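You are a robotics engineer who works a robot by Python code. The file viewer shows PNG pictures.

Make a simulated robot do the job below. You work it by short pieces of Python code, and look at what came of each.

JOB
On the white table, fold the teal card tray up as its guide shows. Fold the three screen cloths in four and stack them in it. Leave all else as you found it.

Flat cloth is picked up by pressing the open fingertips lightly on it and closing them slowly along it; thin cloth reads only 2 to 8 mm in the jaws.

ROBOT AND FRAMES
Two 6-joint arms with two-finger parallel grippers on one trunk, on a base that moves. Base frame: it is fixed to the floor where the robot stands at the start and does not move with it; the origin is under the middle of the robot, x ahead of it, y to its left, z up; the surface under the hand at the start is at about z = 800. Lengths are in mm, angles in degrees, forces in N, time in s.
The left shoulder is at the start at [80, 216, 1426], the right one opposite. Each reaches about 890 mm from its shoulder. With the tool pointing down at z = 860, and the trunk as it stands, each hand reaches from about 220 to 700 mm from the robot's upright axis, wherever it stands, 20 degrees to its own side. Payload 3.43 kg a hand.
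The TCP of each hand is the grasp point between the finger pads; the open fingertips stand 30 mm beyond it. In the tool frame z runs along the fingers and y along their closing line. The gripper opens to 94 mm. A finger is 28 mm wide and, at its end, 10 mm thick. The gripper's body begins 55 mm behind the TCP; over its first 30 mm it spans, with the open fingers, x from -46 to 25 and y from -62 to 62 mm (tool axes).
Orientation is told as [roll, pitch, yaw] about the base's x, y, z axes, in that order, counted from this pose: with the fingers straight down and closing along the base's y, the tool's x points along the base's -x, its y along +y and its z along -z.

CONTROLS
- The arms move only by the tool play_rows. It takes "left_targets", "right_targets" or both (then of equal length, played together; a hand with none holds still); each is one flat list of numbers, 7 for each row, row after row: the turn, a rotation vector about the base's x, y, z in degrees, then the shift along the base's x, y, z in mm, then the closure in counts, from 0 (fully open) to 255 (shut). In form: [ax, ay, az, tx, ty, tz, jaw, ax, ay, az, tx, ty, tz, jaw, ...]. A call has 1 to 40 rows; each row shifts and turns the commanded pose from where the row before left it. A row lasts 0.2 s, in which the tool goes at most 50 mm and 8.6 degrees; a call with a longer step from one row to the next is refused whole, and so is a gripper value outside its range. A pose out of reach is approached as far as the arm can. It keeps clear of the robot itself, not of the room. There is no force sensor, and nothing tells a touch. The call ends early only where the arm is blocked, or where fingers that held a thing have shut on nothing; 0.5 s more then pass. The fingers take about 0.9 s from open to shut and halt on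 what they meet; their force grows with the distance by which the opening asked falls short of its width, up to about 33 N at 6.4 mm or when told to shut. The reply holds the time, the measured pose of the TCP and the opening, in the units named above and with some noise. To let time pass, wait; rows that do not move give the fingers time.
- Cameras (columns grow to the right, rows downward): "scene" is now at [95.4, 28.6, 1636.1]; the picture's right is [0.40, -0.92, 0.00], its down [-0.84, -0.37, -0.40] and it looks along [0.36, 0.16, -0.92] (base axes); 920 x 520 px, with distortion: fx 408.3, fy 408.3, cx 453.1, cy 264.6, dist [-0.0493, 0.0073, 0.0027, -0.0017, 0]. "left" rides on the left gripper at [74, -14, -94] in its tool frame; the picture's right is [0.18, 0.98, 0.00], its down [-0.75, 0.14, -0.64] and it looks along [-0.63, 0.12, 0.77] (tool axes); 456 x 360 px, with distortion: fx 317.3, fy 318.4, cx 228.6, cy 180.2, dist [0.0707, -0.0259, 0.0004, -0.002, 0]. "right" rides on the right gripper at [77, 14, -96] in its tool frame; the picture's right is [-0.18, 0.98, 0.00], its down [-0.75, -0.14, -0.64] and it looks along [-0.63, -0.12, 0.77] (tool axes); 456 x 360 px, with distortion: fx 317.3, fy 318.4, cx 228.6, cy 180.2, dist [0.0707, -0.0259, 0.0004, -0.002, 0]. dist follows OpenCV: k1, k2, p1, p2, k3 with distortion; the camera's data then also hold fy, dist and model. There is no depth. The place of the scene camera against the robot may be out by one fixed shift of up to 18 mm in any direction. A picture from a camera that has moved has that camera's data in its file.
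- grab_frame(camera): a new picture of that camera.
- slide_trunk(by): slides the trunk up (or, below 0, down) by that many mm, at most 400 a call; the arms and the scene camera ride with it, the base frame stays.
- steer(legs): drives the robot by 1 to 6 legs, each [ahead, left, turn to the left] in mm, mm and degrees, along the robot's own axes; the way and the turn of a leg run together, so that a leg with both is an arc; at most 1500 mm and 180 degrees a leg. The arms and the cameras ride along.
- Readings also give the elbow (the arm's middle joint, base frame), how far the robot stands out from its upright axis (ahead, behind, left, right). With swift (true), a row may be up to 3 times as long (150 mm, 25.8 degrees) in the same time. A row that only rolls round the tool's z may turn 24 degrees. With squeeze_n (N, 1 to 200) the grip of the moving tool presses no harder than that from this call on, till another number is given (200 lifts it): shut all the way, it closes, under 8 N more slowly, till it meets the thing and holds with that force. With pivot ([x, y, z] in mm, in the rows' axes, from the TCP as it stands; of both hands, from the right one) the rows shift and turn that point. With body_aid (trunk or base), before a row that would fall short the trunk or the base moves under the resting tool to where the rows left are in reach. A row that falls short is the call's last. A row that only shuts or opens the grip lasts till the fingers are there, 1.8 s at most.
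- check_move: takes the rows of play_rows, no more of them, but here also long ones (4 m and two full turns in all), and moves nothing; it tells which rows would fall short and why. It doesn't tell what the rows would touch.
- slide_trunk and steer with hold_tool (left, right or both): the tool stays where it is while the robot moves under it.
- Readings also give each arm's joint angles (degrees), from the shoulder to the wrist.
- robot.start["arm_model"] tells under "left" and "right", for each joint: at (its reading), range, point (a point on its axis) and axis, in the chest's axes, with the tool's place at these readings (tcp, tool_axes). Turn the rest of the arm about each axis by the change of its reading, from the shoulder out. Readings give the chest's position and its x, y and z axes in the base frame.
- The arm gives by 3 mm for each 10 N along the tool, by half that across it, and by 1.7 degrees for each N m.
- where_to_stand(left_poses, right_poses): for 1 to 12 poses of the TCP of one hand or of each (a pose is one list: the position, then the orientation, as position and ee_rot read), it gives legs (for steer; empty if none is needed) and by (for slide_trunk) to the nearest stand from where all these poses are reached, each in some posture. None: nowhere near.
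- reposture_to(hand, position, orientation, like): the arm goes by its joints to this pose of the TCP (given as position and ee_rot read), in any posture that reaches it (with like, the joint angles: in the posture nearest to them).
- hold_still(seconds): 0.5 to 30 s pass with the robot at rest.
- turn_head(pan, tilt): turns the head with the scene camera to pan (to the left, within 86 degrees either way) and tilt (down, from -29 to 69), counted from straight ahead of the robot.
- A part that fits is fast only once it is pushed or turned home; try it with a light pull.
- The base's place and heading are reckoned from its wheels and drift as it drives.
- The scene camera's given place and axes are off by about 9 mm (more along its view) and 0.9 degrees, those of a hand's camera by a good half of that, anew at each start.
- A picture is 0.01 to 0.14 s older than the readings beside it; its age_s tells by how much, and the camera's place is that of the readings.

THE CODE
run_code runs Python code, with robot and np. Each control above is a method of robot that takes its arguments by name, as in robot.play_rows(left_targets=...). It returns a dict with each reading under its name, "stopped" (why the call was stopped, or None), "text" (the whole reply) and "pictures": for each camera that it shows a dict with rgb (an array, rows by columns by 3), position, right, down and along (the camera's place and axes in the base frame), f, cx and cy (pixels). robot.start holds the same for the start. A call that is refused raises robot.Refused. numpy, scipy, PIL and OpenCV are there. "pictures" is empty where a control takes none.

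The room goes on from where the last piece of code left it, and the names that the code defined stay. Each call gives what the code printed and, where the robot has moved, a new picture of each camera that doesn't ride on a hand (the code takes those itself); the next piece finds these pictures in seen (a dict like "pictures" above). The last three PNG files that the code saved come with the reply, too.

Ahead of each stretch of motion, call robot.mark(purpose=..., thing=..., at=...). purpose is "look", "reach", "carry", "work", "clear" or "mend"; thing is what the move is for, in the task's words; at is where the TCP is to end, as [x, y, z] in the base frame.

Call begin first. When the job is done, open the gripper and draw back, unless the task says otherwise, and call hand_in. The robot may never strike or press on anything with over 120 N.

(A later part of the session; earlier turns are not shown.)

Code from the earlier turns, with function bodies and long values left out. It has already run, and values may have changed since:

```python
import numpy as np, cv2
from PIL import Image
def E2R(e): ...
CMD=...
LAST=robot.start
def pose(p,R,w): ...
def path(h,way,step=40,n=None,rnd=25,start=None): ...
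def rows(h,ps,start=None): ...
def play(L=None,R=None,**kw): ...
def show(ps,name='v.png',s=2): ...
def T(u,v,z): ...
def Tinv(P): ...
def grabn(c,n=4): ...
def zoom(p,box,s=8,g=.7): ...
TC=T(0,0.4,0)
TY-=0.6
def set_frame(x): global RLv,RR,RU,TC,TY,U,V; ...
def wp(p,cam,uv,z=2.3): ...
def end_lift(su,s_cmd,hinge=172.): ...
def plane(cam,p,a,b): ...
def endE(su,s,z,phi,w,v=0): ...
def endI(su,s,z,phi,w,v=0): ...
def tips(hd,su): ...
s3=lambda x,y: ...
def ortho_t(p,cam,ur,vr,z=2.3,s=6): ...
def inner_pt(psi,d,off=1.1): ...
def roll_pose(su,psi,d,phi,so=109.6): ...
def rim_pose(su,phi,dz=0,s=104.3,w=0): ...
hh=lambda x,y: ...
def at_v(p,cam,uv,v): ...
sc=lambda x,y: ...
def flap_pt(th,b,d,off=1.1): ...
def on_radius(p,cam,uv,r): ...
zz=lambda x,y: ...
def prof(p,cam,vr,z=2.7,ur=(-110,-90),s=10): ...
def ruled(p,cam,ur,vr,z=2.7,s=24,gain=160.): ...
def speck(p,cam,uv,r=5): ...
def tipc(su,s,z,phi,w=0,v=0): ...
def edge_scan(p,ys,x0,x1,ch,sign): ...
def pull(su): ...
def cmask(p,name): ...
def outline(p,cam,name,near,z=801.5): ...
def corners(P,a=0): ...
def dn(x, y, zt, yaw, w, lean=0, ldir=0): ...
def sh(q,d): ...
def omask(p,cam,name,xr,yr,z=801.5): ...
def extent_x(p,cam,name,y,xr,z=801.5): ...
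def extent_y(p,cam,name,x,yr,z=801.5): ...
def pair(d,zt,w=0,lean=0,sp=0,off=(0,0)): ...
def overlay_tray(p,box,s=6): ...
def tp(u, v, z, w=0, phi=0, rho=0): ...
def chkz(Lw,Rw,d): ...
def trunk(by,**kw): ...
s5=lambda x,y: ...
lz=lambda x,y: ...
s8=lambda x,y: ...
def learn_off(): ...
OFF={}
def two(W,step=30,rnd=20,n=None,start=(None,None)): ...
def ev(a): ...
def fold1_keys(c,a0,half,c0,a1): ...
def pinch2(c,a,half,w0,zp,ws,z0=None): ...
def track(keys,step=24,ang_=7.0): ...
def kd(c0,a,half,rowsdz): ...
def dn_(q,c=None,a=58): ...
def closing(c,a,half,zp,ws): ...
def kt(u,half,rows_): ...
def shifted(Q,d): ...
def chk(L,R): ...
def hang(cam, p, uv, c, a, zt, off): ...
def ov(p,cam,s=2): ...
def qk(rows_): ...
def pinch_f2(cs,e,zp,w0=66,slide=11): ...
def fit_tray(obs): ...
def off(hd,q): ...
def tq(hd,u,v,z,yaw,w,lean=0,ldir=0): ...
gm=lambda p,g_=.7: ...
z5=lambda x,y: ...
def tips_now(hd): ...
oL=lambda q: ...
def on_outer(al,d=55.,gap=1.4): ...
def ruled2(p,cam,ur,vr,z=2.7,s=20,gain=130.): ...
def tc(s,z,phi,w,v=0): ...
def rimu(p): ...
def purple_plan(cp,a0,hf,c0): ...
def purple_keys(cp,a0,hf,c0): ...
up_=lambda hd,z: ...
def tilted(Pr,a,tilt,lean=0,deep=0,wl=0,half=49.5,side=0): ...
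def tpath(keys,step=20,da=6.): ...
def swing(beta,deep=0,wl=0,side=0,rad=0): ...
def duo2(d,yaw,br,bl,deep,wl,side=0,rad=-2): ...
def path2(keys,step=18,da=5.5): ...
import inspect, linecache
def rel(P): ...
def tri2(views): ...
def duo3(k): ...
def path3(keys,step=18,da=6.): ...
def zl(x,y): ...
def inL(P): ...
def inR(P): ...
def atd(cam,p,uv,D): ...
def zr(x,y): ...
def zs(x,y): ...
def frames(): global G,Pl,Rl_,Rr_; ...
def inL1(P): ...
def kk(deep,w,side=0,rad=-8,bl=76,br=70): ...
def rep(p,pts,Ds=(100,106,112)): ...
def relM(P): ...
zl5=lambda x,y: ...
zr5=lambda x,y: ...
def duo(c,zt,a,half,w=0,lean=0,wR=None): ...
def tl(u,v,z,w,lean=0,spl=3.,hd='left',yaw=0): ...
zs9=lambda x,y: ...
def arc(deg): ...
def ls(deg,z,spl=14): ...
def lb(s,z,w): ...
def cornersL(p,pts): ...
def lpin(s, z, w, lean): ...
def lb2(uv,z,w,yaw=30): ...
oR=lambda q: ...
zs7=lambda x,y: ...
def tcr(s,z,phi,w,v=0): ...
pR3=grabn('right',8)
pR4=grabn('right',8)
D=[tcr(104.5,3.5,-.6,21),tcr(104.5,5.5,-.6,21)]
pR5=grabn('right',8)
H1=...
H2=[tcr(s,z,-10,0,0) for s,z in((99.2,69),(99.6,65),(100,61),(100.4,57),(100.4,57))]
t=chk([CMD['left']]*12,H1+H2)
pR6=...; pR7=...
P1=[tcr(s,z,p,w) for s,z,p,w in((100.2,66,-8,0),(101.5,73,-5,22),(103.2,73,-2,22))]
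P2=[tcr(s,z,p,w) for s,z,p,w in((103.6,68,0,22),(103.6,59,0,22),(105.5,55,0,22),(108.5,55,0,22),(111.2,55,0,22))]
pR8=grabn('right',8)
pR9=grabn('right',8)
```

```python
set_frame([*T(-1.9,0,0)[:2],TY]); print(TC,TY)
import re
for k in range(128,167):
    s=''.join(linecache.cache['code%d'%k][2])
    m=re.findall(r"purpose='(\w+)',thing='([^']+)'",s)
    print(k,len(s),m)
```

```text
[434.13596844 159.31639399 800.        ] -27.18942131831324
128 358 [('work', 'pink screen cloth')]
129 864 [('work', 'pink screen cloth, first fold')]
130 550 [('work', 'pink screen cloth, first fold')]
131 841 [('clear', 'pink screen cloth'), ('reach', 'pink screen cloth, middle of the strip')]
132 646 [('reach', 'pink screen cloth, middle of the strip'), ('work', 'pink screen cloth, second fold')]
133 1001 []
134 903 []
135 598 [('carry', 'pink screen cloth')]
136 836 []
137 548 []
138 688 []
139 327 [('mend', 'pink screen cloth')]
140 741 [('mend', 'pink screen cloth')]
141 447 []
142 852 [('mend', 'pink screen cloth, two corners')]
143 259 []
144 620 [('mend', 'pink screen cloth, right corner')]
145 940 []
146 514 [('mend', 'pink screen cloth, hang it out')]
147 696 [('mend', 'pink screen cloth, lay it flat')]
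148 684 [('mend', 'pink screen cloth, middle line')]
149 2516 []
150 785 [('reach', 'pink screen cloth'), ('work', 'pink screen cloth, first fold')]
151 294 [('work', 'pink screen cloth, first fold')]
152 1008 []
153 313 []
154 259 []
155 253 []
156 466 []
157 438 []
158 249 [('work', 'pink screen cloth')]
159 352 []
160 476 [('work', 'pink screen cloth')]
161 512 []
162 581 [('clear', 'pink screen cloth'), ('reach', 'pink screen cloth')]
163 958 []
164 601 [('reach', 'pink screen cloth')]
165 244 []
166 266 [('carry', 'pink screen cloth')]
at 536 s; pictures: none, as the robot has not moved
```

```python
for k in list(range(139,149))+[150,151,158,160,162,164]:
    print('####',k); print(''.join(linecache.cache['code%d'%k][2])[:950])
pL=grabn('left',4); Image.fromarray(zoom(pL,(60,20,400,260),4,.6)).save('a.png')
```

```text
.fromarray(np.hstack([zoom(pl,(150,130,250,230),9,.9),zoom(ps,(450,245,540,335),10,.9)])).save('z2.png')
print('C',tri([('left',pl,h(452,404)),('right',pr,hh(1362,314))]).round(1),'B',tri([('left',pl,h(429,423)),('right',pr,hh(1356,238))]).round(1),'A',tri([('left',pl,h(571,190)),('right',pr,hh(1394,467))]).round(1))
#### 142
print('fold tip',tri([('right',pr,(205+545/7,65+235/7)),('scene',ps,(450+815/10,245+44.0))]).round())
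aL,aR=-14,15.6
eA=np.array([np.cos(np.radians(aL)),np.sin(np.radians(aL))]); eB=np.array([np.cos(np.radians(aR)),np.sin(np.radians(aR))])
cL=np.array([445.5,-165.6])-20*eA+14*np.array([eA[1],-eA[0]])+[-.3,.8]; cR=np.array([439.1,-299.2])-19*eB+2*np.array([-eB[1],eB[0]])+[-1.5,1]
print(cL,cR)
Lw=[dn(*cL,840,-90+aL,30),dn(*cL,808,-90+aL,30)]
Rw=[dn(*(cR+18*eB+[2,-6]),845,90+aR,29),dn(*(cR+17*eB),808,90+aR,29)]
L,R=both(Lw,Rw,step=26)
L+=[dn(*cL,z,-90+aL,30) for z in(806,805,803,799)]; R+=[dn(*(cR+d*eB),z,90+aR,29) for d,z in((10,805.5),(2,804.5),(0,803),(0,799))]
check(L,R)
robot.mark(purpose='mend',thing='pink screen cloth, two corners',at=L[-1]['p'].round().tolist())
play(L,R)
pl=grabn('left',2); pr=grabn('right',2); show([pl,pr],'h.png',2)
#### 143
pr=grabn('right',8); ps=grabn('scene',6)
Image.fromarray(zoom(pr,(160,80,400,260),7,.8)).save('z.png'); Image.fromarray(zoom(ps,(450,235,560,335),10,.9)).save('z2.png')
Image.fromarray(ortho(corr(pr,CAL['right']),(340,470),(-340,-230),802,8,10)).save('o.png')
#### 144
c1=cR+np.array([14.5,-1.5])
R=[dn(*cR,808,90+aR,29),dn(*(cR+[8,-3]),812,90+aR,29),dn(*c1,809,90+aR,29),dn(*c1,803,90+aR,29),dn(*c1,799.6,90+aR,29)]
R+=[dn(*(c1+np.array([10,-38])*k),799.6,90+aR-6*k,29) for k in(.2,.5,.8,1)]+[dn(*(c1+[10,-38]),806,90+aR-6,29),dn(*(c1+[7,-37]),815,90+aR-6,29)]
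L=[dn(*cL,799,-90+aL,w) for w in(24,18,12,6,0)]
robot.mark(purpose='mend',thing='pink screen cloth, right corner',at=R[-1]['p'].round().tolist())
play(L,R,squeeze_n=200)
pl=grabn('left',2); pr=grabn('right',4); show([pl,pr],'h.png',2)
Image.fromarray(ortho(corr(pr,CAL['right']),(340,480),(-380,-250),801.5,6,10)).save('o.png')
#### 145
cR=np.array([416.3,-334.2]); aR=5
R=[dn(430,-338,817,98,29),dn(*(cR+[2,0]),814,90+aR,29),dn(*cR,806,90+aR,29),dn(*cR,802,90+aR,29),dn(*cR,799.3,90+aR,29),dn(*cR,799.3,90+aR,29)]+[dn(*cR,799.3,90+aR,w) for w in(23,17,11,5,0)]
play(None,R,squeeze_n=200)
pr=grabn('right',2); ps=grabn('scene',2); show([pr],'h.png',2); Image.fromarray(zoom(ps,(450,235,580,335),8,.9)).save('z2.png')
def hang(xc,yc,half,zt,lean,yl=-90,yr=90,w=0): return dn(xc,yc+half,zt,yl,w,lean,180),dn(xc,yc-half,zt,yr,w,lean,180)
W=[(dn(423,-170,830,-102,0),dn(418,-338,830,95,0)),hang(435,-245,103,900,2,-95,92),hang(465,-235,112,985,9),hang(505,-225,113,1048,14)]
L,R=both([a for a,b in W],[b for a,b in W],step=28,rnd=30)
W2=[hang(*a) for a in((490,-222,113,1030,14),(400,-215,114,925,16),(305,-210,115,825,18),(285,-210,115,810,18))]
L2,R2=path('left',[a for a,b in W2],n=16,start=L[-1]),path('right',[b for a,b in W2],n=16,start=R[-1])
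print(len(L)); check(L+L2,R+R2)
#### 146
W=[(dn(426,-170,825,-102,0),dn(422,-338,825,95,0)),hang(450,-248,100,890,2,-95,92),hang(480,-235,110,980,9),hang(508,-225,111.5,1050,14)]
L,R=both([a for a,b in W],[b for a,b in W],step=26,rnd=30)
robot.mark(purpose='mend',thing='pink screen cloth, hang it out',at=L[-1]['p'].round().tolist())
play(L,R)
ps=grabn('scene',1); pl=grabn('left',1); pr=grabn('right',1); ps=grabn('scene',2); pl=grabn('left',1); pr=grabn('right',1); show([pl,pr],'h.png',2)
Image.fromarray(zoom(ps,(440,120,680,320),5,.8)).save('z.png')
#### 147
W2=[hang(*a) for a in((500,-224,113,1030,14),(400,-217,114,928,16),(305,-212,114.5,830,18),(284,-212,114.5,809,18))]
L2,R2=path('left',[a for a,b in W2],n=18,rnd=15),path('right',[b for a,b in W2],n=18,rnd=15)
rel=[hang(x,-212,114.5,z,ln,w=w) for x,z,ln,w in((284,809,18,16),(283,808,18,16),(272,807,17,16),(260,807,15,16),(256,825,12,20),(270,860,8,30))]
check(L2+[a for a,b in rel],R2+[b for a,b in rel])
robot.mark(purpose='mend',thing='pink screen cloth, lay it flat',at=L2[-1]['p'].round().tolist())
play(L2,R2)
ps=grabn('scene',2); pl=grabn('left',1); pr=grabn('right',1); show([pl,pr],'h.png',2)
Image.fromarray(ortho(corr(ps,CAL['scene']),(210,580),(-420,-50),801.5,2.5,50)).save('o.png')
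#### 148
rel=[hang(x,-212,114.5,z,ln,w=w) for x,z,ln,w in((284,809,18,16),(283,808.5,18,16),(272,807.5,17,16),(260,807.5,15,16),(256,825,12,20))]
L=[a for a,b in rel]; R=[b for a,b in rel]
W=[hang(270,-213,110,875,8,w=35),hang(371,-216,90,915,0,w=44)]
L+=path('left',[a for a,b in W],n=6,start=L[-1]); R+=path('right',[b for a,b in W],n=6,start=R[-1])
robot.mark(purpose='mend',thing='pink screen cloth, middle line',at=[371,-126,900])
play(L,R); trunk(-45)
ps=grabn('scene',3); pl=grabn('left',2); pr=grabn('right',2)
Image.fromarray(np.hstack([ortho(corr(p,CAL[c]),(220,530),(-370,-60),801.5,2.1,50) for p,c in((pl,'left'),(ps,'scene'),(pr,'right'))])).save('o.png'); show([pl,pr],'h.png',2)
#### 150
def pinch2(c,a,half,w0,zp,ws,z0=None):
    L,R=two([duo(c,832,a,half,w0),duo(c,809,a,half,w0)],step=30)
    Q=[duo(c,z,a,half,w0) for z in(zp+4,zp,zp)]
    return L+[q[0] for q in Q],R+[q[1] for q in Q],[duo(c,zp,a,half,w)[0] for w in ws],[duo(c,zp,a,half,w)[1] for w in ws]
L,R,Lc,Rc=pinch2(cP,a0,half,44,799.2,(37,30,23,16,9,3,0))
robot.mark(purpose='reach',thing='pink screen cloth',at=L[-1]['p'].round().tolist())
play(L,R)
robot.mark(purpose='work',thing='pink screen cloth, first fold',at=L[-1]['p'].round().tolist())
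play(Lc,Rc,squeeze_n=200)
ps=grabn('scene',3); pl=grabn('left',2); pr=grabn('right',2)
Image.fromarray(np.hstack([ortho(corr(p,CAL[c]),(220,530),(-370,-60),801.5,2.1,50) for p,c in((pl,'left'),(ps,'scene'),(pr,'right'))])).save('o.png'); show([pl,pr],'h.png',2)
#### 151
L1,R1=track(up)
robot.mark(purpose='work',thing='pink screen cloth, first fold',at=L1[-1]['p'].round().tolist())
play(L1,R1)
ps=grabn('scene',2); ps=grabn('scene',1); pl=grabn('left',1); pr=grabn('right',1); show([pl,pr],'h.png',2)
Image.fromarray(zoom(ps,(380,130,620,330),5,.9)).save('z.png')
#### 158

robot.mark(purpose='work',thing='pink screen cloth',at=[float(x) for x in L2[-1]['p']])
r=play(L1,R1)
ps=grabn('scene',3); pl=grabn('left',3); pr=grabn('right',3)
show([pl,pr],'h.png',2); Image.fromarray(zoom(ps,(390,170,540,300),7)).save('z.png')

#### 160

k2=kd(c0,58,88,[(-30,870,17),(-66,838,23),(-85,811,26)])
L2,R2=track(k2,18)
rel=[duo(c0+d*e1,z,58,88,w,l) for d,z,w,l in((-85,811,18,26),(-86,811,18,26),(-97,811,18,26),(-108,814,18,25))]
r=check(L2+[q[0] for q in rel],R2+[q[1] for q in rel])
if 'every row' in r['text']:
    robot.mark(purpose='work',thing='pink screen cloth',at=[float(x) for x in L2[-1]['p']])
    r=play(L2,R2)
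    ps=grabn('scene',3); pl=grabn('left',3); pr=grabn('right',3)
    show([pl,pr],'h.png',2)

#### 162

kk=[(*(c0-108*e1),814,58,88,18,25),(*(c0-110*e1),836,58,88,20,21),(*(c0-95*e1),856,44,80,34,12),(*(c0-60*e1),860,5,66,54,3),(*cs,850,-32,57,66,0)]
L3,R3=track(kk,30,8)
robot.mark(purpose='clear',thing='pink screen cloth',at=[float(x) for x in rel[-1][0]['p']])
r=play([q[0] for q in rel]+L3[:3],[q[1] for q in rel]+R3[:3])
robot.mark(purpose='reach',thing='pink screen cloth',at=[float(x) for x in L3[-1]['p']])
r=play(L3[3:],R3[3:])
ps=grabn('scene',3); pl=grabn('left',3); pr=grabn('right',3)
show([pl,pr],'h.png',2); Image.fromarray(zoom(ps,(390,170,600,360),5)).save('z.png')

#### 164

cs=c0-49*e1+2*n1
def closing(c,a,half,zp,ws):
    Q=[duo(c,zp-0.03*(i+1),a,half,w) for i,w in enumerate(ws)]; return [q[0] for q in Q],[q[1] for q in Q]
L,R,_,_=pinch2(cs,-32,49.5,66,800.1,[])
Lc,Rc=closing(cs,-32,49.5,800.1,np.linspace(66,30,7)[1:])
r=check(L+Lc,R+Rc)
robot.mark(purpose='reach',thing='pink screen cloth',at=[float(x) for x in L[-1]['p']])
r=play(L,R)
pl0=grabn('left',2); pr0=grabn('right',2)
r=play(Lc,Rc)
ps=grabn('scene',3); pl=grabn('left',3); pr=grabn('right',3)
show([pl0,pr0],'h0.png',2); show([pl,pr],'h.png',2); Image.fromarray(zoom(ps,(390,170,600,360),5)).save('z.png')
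at 536 s; pictures: a.png
```

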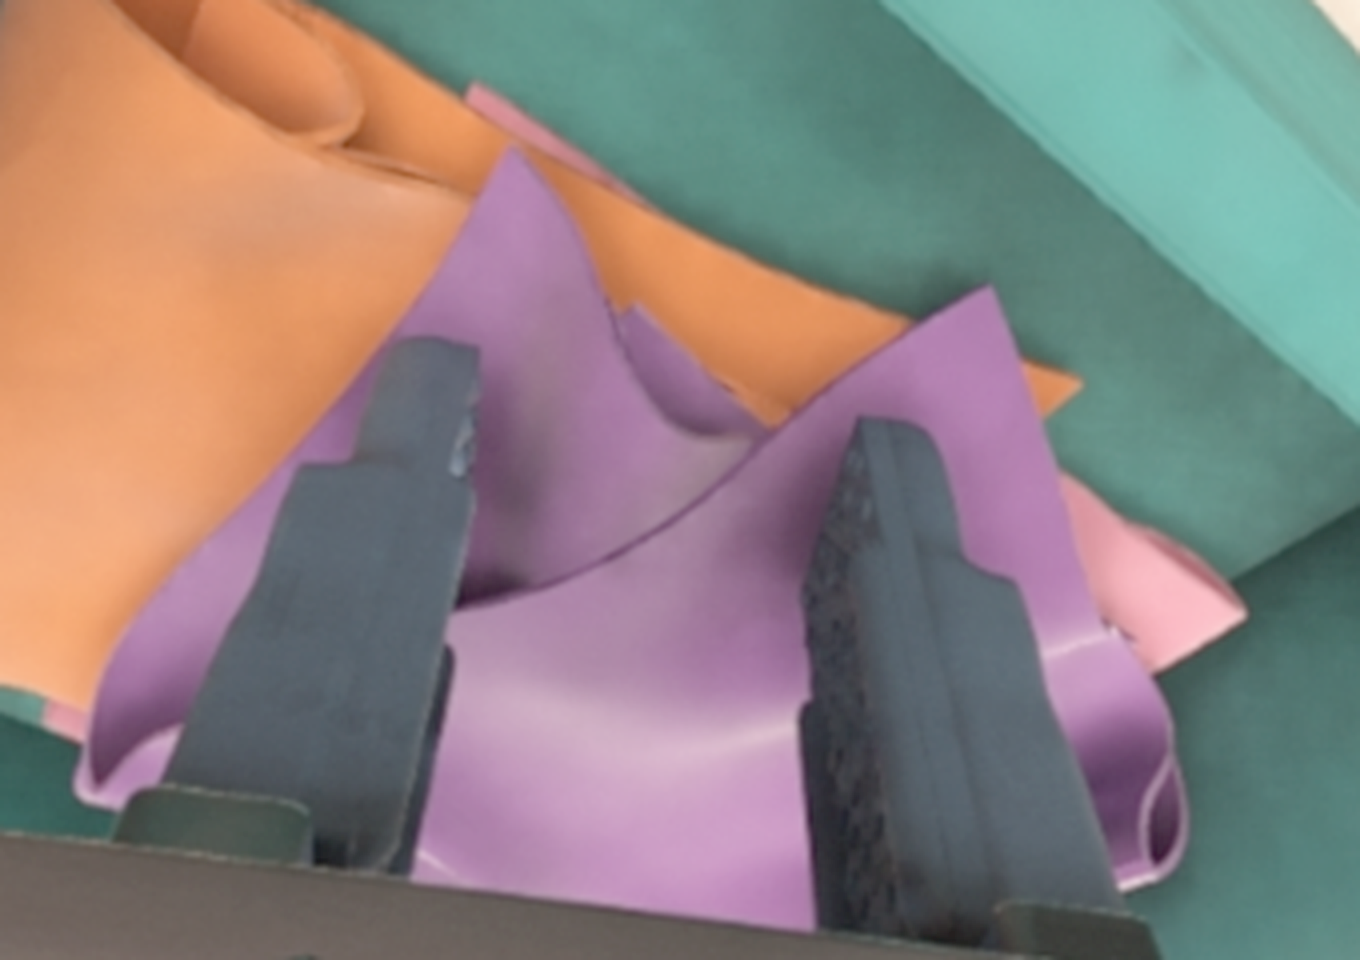

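```python
z4=lambda x,y:(60+x/4-.5,20+y/4-.5)
for nm,q,z in (('top',(990,287),19),('topEdge',(770,430),22),('topLeft',(1070,520),20),('nearI',(513,147),27),('farI',(636,304),17),('or1',(1082,383),7),('orEdge',(900,320),7),('orEdge2',(650,205),7),('pinkF',(1247,612),12)):
    print(nm,Tinv(wp(pL,'left',z4(*q),z)).round())
pL9=pL
OFF['left']=(np.array([-.1,-1.1,1.4]),OFF['left'][1])
print(tips_now('left'))
Lw=[pose(CMD['left']['p']+[0,0,16],CMD['left']['R'],44),tl(42,-4,52,34,8,6,yaw=18),tl(58,-2,50,26,18,0,yaw=5)]
L=path('left',Lw,step=16,rnd=8)
Rw=[tcr(107,62,0,24),tcr(106,85,0,30),oR(dn(380,-5,915,-15,44)),oR(dn(400,-90,930,0,60))]
R=path('right',Rw,n=len(L),rnd=15)
t=chk(L,R); print(t,len(L))
if 'every row' in t:
    robot.mark(purpose='mend',thing='purple screen cloth, top corner',at=[float(x) for x in L[-1]['p']])
    r=play(L,R); print(tips_now('left'))
    pL=grabn('left',4); pS=grabn('scene',4)
    Image.fromarray(ov(pL,'left',3)).save('h.png')
    Image.fromarray(zoom(pS,(410,160,550,300),8,.6)).save('c.png')
```

```text
top [75. 12. 19.]
topEdge [47.  5. 22.]
topLeft [59. 44. 20.]
nearI [ 61. -37.  27.]
farI [ 48. -15.  17.]
or1 [68. 38.  7.]
orEdge [60. 14.  7.]
orEdge2 [ 54. -18.   7.]
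pinkF [58. 84. 12.]
([[40.8, 20.3, 16.4], [21.1, -18.6, 16.4]], 43.6)
every row is in reach 12
t 539.1 stopped: None
  left [449.7 215.4 878.5] [18.2, 0.0, -112.2] w 26.6 err [-0.7 -1.   1.4] aerr 0.5
  right [399.3 -90.5 960. ] [0.1, -0.1, 0.2] w 58.7 err [-1.  -2.2 -1.1] aerr 0.4
([[58.9, 10.1, 54.2], [56.7, -15.0, 45.8]], 26.6)
at 539 s; pictures: scene, h.png, c.png
```

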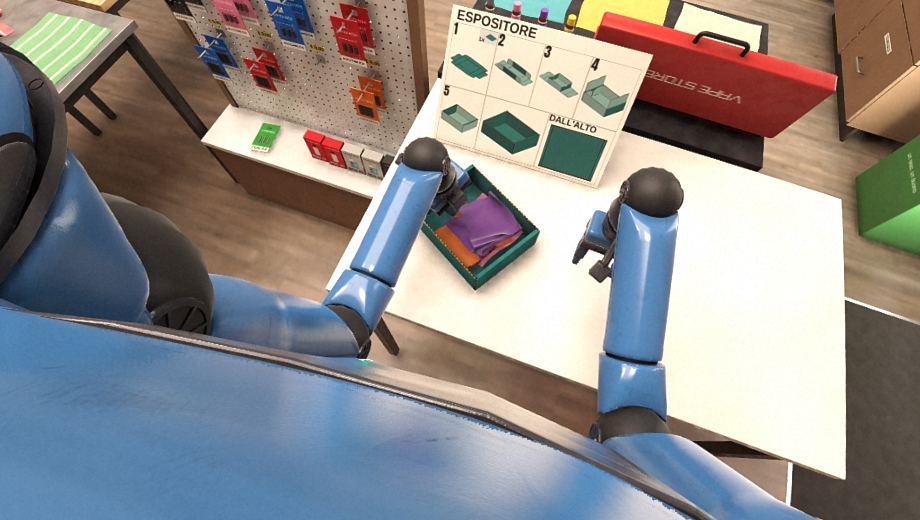

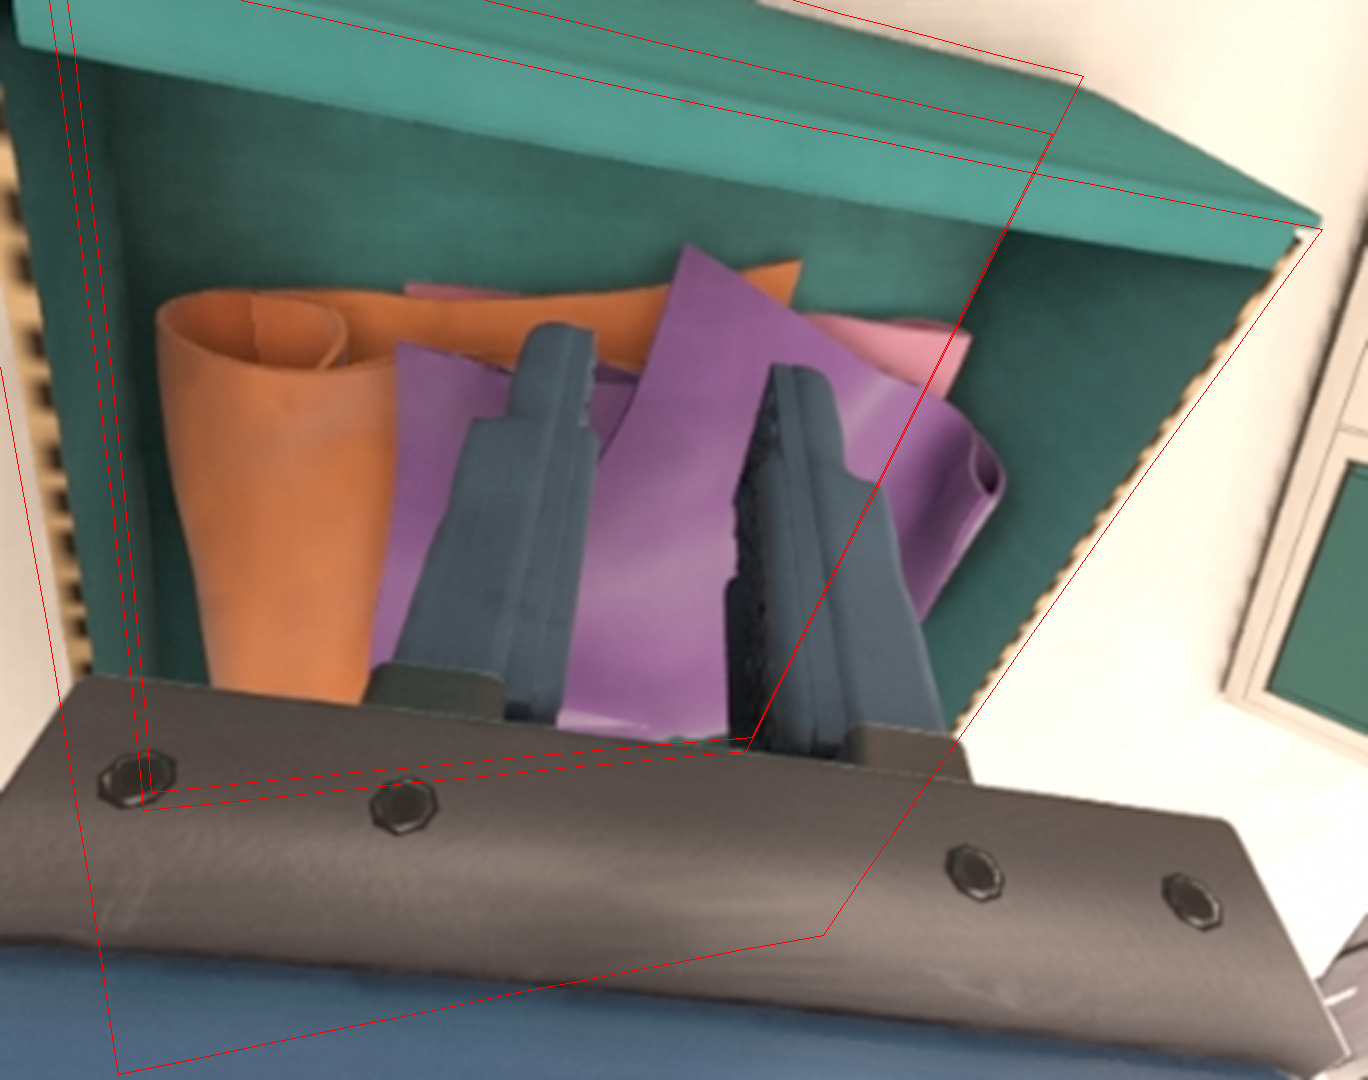

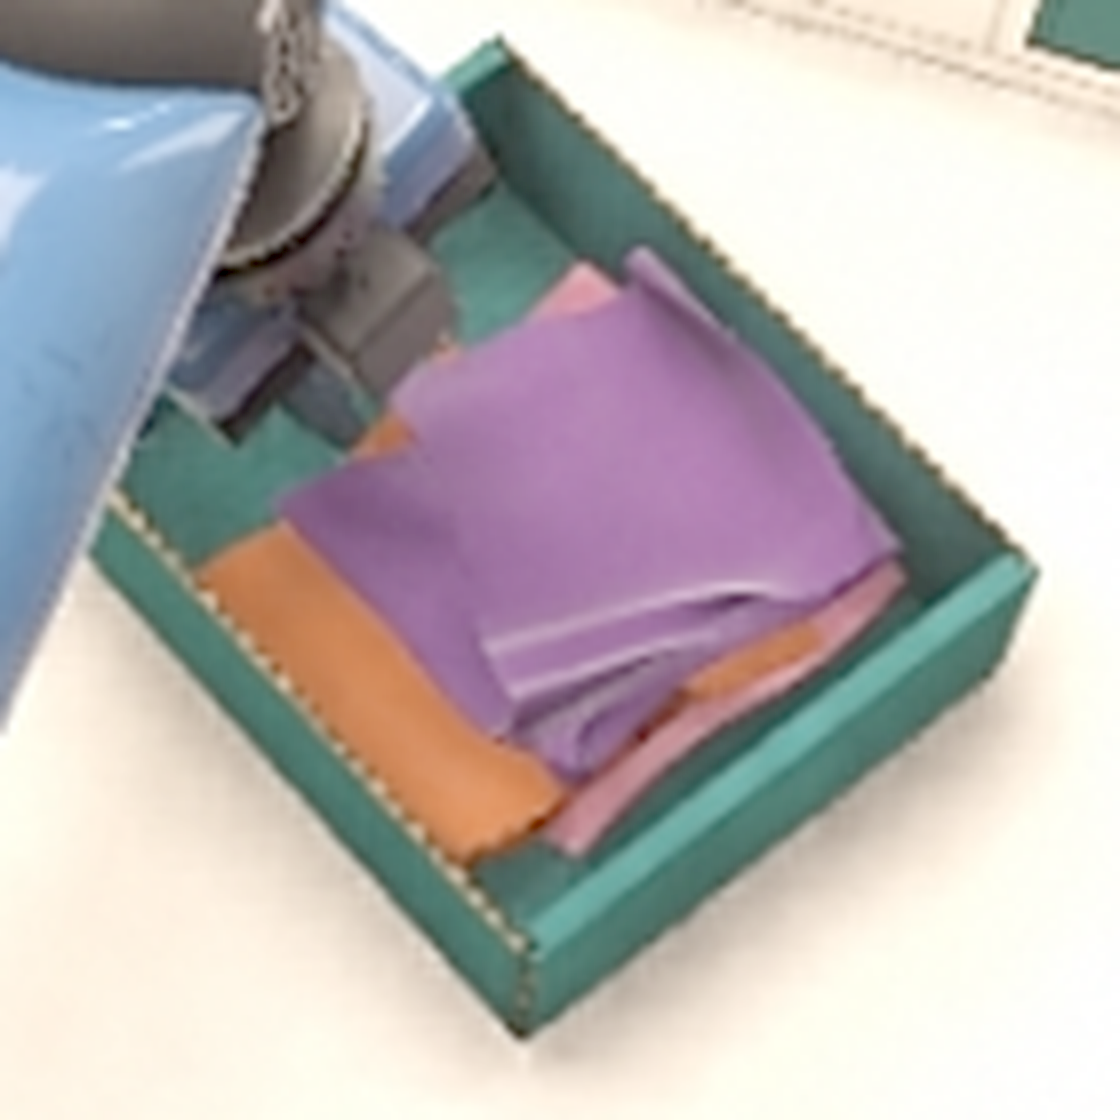

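```python
h3=lambda x,y:(x/3-.5,y/3-.5); zs8=lambda x,y:(410+x/8-.5,160+y/8-.5)
print('rim corners',[Tinv(wp(pS,'scene',zs8(*q),67)).round(1) for q in ((497,38),(1040,572),(540,958))],[Tinv(wp(pL,'left',h3(*q),67.4)).round(1) for q in ((1322,216),(20,45),(1275,268))])
print('long walls',[Tinv(wp(pL,'left',h3(*q),63)).round(1) for q in ((15,250),(75,650),(1240,310),(965,715))],[Tinv(wp(pS,'scene',zs8(*q),63)).round(1) for q in ((120,500),(520,940),(1000,535))])
for nm,v in dict(top=[('left',pL,h3(689,244)),('left',pL9,z4(990,287))],nearI=[('left',pL,h3(398,341)),('scene',pS,zs8(279,503))],apex=[('left',pL,h3(997,492)),('scene',pS,zs8(636,252))],or1=[('left',pL,h3(801,261)),('left',pL9,z4(1082,383))]).items():
    P,e=tri2(v); print(nm,Tinv(P).round(1),round(e,1))
for z in (16,20,24,28): print(z,[Tinv(wp(pL,'left',h3(*q),z)).round().tolist()[:2] for q in ((689,244),(640,375),(600,455),(880,365),(635,375),(500,370))],Tinv(wp(pS,'scene',zs8(390,395),z)).round()[:2],Tinv(wp(pS,'scene',zs8(420,440),z)).round()[:2])
Image.fromarray(zoom(pL,(120,70,330,190),7,.55)).save('a.png')
```

```text
rim corners [array([110.8,  86.3,  67. ]), array([-108. ,   87.6,   67. ]), array([-107.6,  -85. ,   67. ])] [array([110.1,  86. ,  67.4]), array([100.5, -82. ,  67.4]), array([101.4,  84. ,  67.4])]
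long walls [array([ 78.5, -85.9,  63. ]), array([ 18.1, -86.3,  63. ]), array([92.2, 88.9, 63. ]), array([-14.7,  90.9,  63. ])] [array([ 61.7, -85.9,  63. ]), array([-99.8, -84.6,  63. ]), array([-92.4,  89.1,  63. ])]
top [86.8 -8.4 52.6] 0.6
nearI [ 50.8 -41.9  25.8] 0.6
apex [40.6 78.9 47.7] 0.6
or1 [68.6 36.1  9.6] 0.2
16 [[71.0, 8.0], [43.0, 6.0], [23.0, 2.0], [50.0, 61.0], [43.0, 5.0], [41.0, -22.0]] [62.  9.] [46.  6.]
20 [[73.0, 7.0], [45.0, 4.0], [26.0, 0.0], [53.0, 58.0], [45.0, 3.0], [44.0, -23.0]] [61.  7.] [44.  4.]
24 [[74.0, 5.0], [48.0, 2.0], [28.0, -1.0], [55.0, 54.0], [48.0, 1.0], [46.0, -24.0]] [59.  6.] [42.  3.]
28 [[76.0, 3.0], [50.0, 1.0], [31.0, -3.0], [57.0, 51.0], [50.0, -0.0], [49.0, -25.0]] [57.  4.] [41.  1.]
at 539 s; pictures: a.png
```

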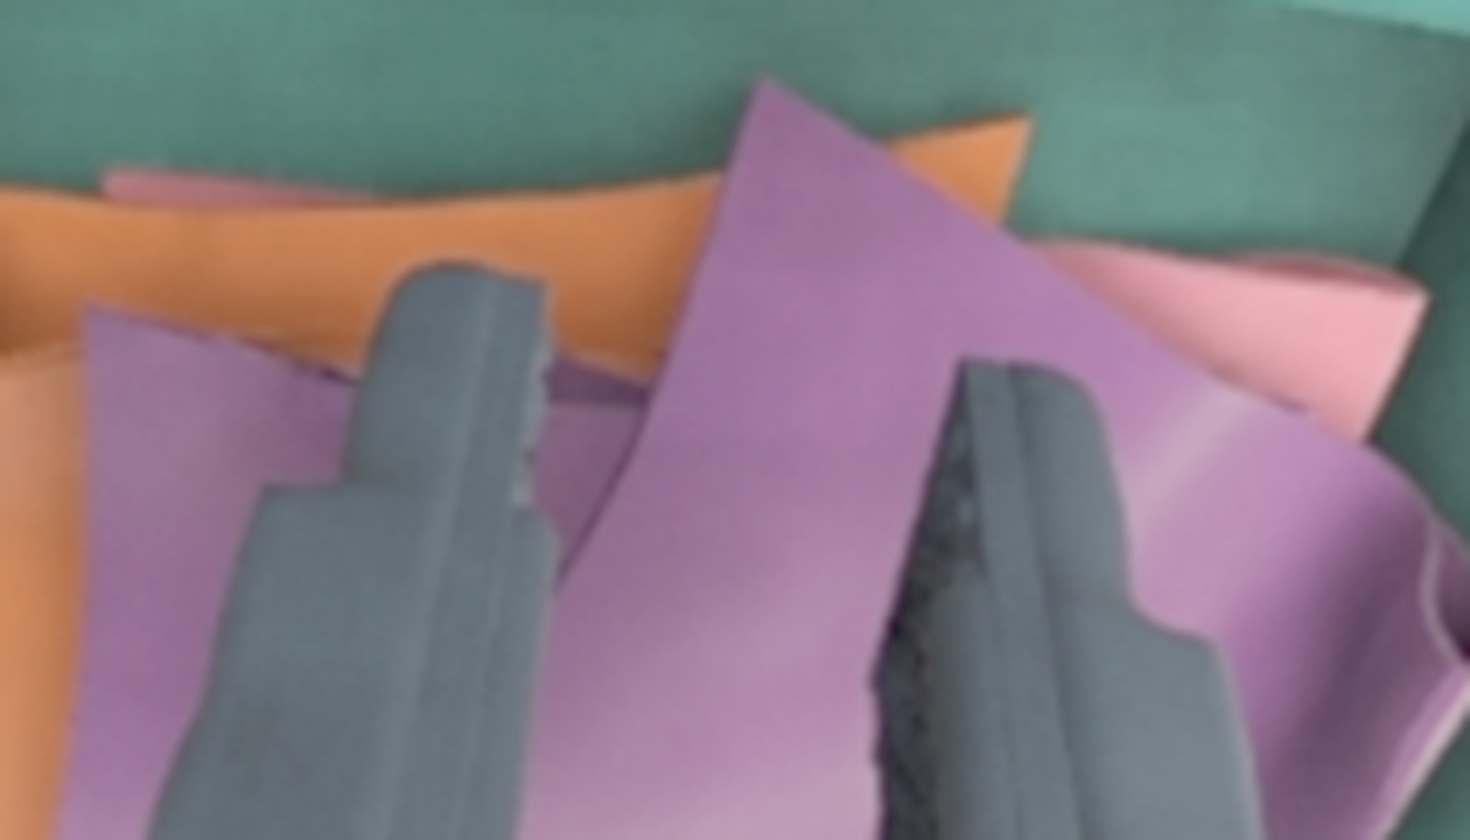

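```python
learn_off()
def sc(u,vN,zN,w,lean,yaw=0):
    # near finger's inner tip edge at (u,vN,zN)
    q=tl(u,vN,zN,w,lean,0,yaw=yaw); return pose(q['p']+q['R'][:,1]*w/2,q['R'],w)
L=[sc(61,-11,38,26,21,0),sc(64,-6,26,26,24,-4),sc(65,-3,17,26,25,-6),sc(65,0,13,26,25,-6),sc(65,4,12.5,26,25,-6),sc(65,8.5,12.5,26,25,-6)]
t=robot.check_move(left_targets=rows('left',L))['text']; print(t[:200])
if 'every row' in t:
    robot.mark(purpose='mend',thing='purple screen cloth, top corner',at=[float(x) for x in L[-1]['p']])
    r=play(L,None); print(tips_now('left'))
    pL=grabn('left',4); pS=grabn('scene',4)
    Image.fromarray(ov(pL,'left',3)).save('h.png')
    Image.fromarray(zoom(pS,(410,160,550,300),8,.6)).save('c.png')
```

```text
every row is in reach
t 540.6 stopped: None
  left [471.5 214.  845. ] [24.8, 0.0, -123.0] w 26.6 err [ 0.2 -0.7  1.2] aerr 0.7
  right [400.  -90.4 960.2] [0.1, -0.1, 0.2] w 58.7 err [-0.3 -2.1 -0.9] aerr 0.4
([[63.2, 32.8, 23.3], [65.7, 8.8, 12.2]], 26.6)
at 541 s; pictures: scene, h.png, c.png
```

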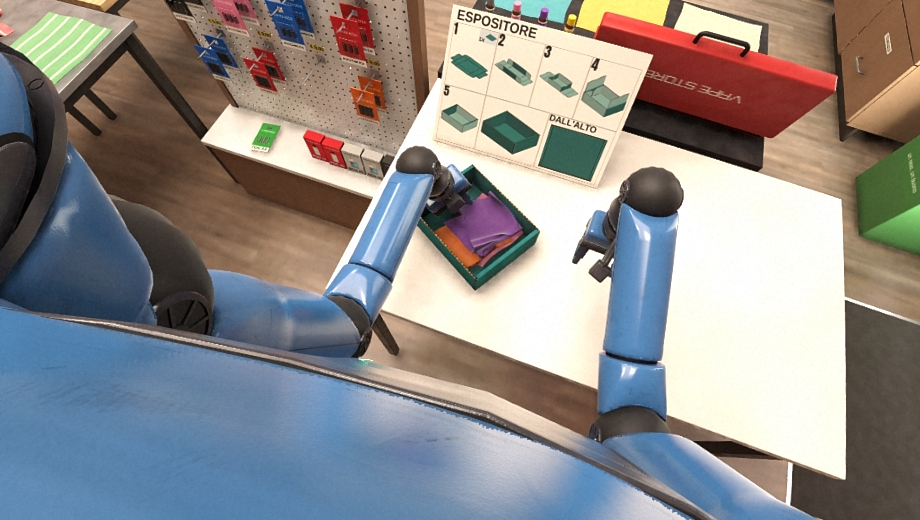

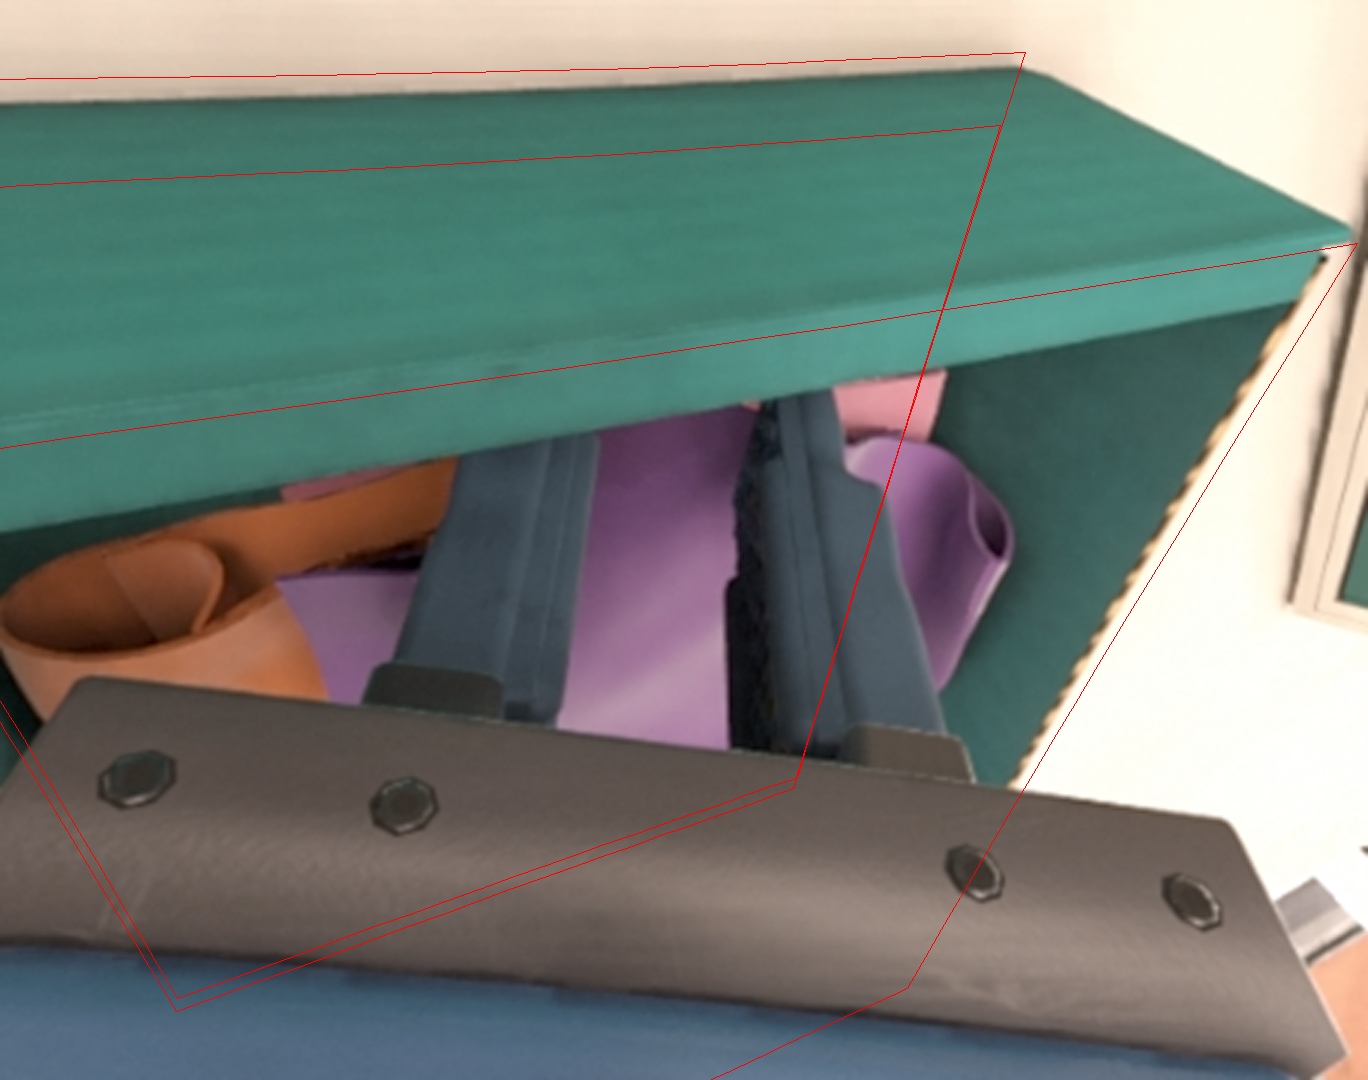

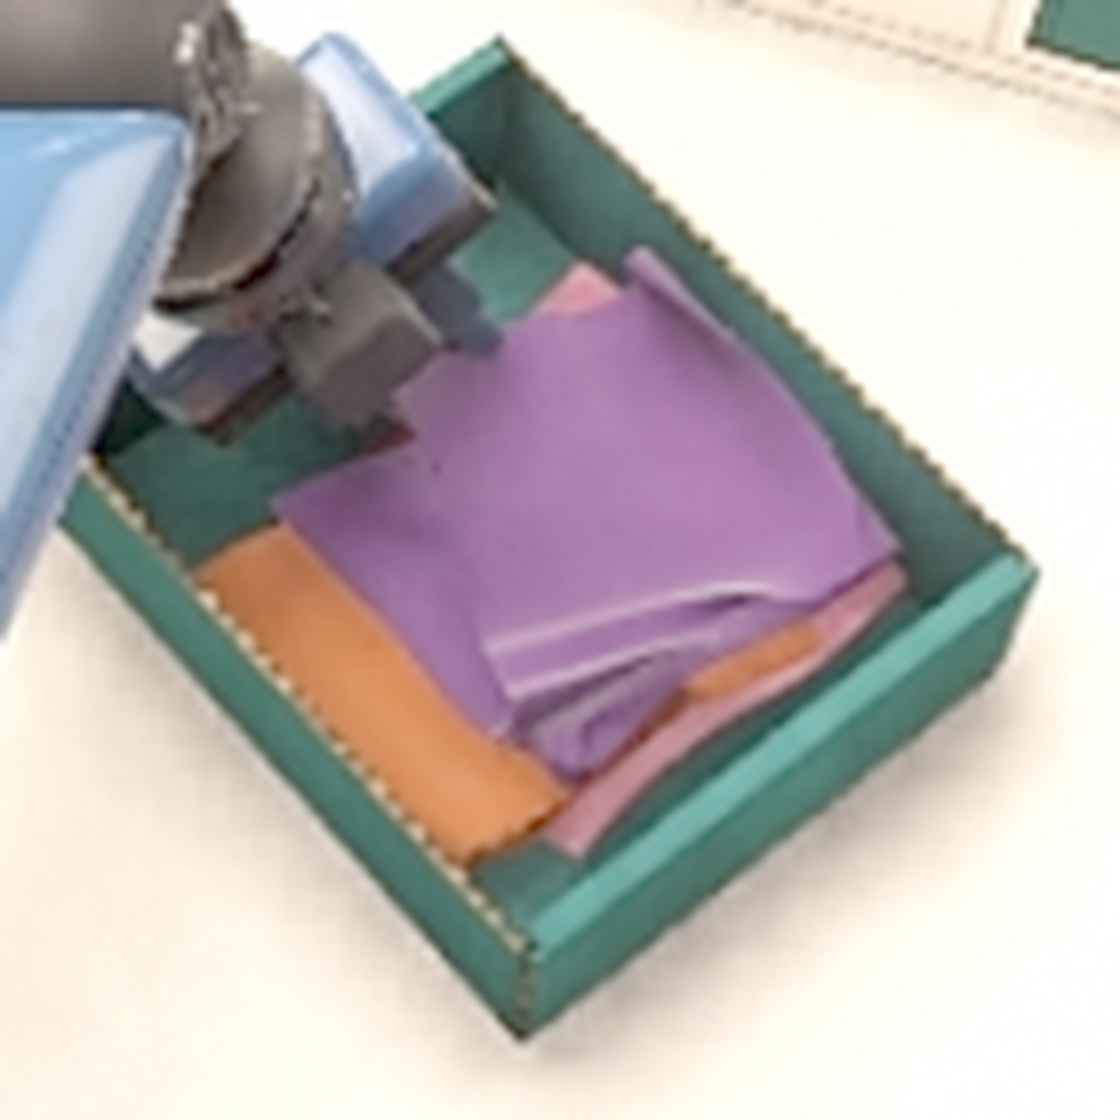

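```python
def sc2(u,vN,zN,wpose,w,lean,yaw): q=sc(u,vN,zN,wpose,lean,yaw); q['w']=w; return q
L=[sc2(65,10,12.5,24,18,25,-6),sc2(65,11,12.3,17,9,25,-6),sc2(65,11.5,12,9,0,25,-6),sc2(65,11.5,12,3,0,25,-6),sc2(65,11.5,12,2,0,25,-6)]
r=play(L,None,squeeze_n=200); print(tips_now('left'))
L=[sc2(64.5,10,18,2,0,23,-5),sc2(63,7,26,2,0,20,-3),sc2(61,3,32,2,0,17,0)]
r=play(L,None); print(tips_now('left'))
pL=grabn('left',4); pS=grabn('scene',4)
Image.fromarray(zoom(pL,(40,40,380,260),4,.6)).save('a.png')
Image.fromarray(zoom(pS,(410,160,550,300),8,.6)).save('c.png')
```

```text
t 542.2 stopped: None
  left [465.2 218.  840. ] [24.9, 0.0, -123.0] w 1.4 err [ 0.3 -1.3  1.8] aerr 0.7
  right [399.7 -90.4 960.3] [0.1, -0.1, 0.2] w 58.7 err [-0.6 -2.1 -0.8] aerr 0.4
([[65.1, 14.0, 13.1], [65.2, 12.8, 12.5]], 1.4)
t 543.2 stopped: None
  left [457.8 216.  861.4] [17.1, -0.2, -117.2] w 1.4 err [-0.6 -0.8  1.8] aerr 0.4
  right [399.8 -90.5 960.2] [0.1, -0.1, 0.2] w 58.7 err [-0.5 -2.2 -0.9] aerr 0.4
([[61.1, 4.6, 32.9], [61.1, 3.3, 32.5]], 1.4)
at 543 s; pictures: scene, a.png, c.png
```

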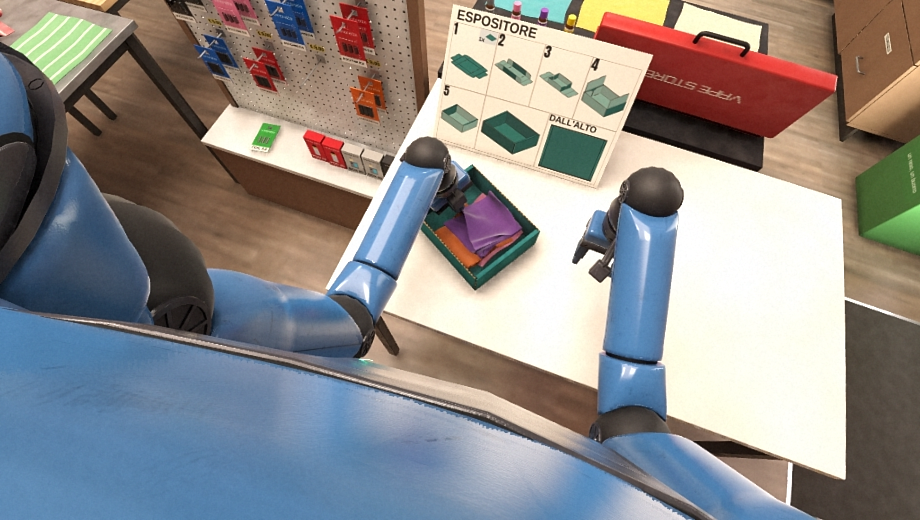

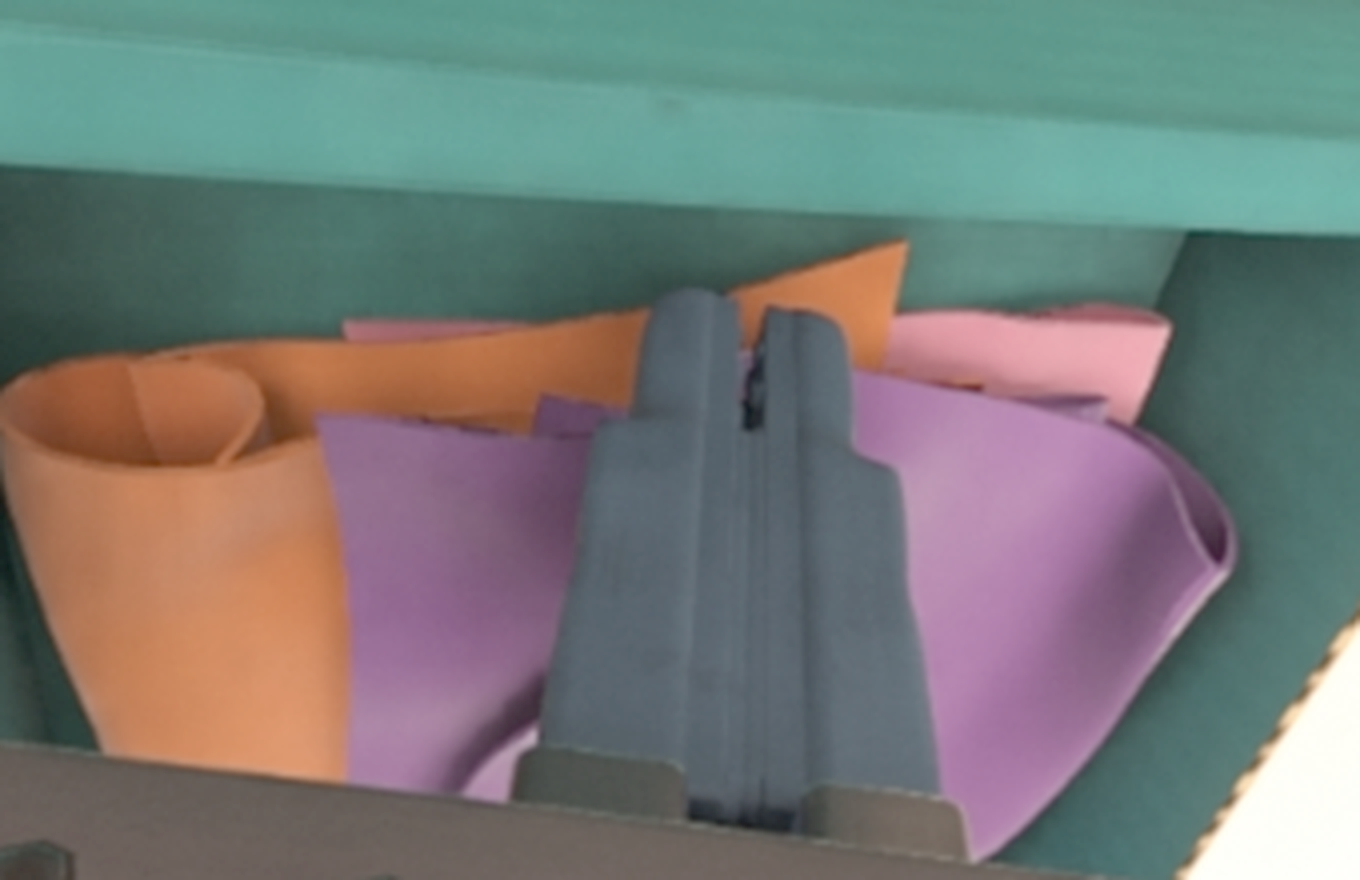

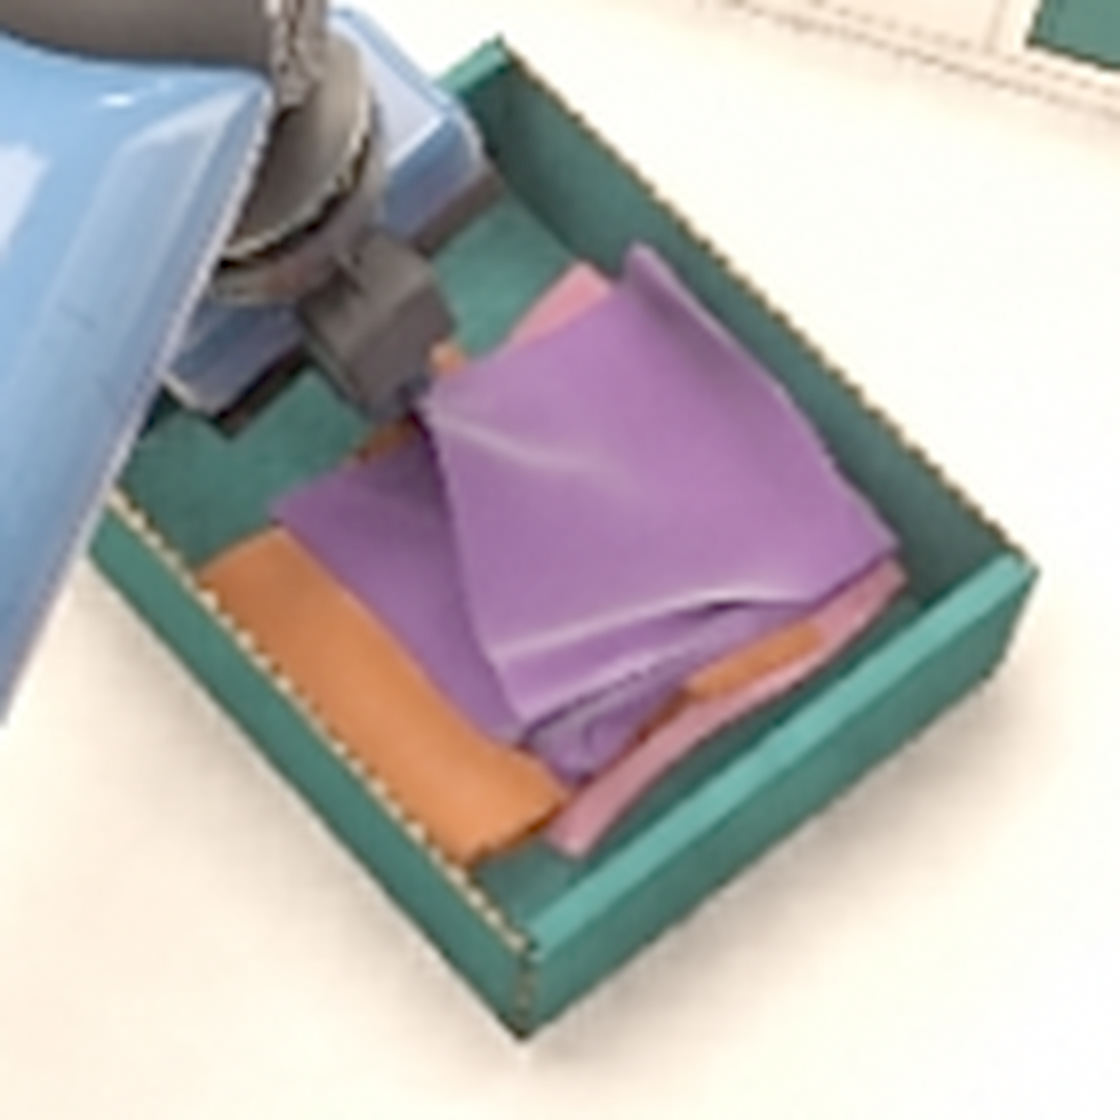

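```python
def pul(deg,z,lean,w=0,r_=141):
    a=np.radians(-29-deg); return sc2(-62+r_*np.cos(a),72+r_*np.sin(a),z,2,w,lean,deg*.9)
L=[pul(1.5,33,15),pul(4,34,13),pul(6.5,35,11),pul(9,35,9),pul(11,35,8)]
robot.mark(purpose='mend',thing='purple screen cloth, top corner',at=[float(x) for x in L[-1]['p']])
r=play(L,None); print(tips_now('left'))
pL=grabn('left',3); pS=grabn('scene',3)
Image.fromarray(zoom(pL,(60,30,440,260),4,.6)).save('a.png')
Image.fromarray(zoom(pS,(410,160,550,300),8,.6)).save('c.png')
```

```text
t 544.7 stopped: None
  left [436.1 209.9 864.7] [7.9, -0.1, -107.5] w 1.4 err [-0.1 -0.8  1.2] aerr 0.3
  right [399.8 -90.5 960.2] [0.1, -0.1, 0.2] w 58.7 err [-0.5 -2.2 -0.9] aerr 0.4
([[46.7, -16.6, 35.1], [46.4, -18.0, 34.9]], 1.4)
at 545 s; pictures: scene, a.png, c.png
```

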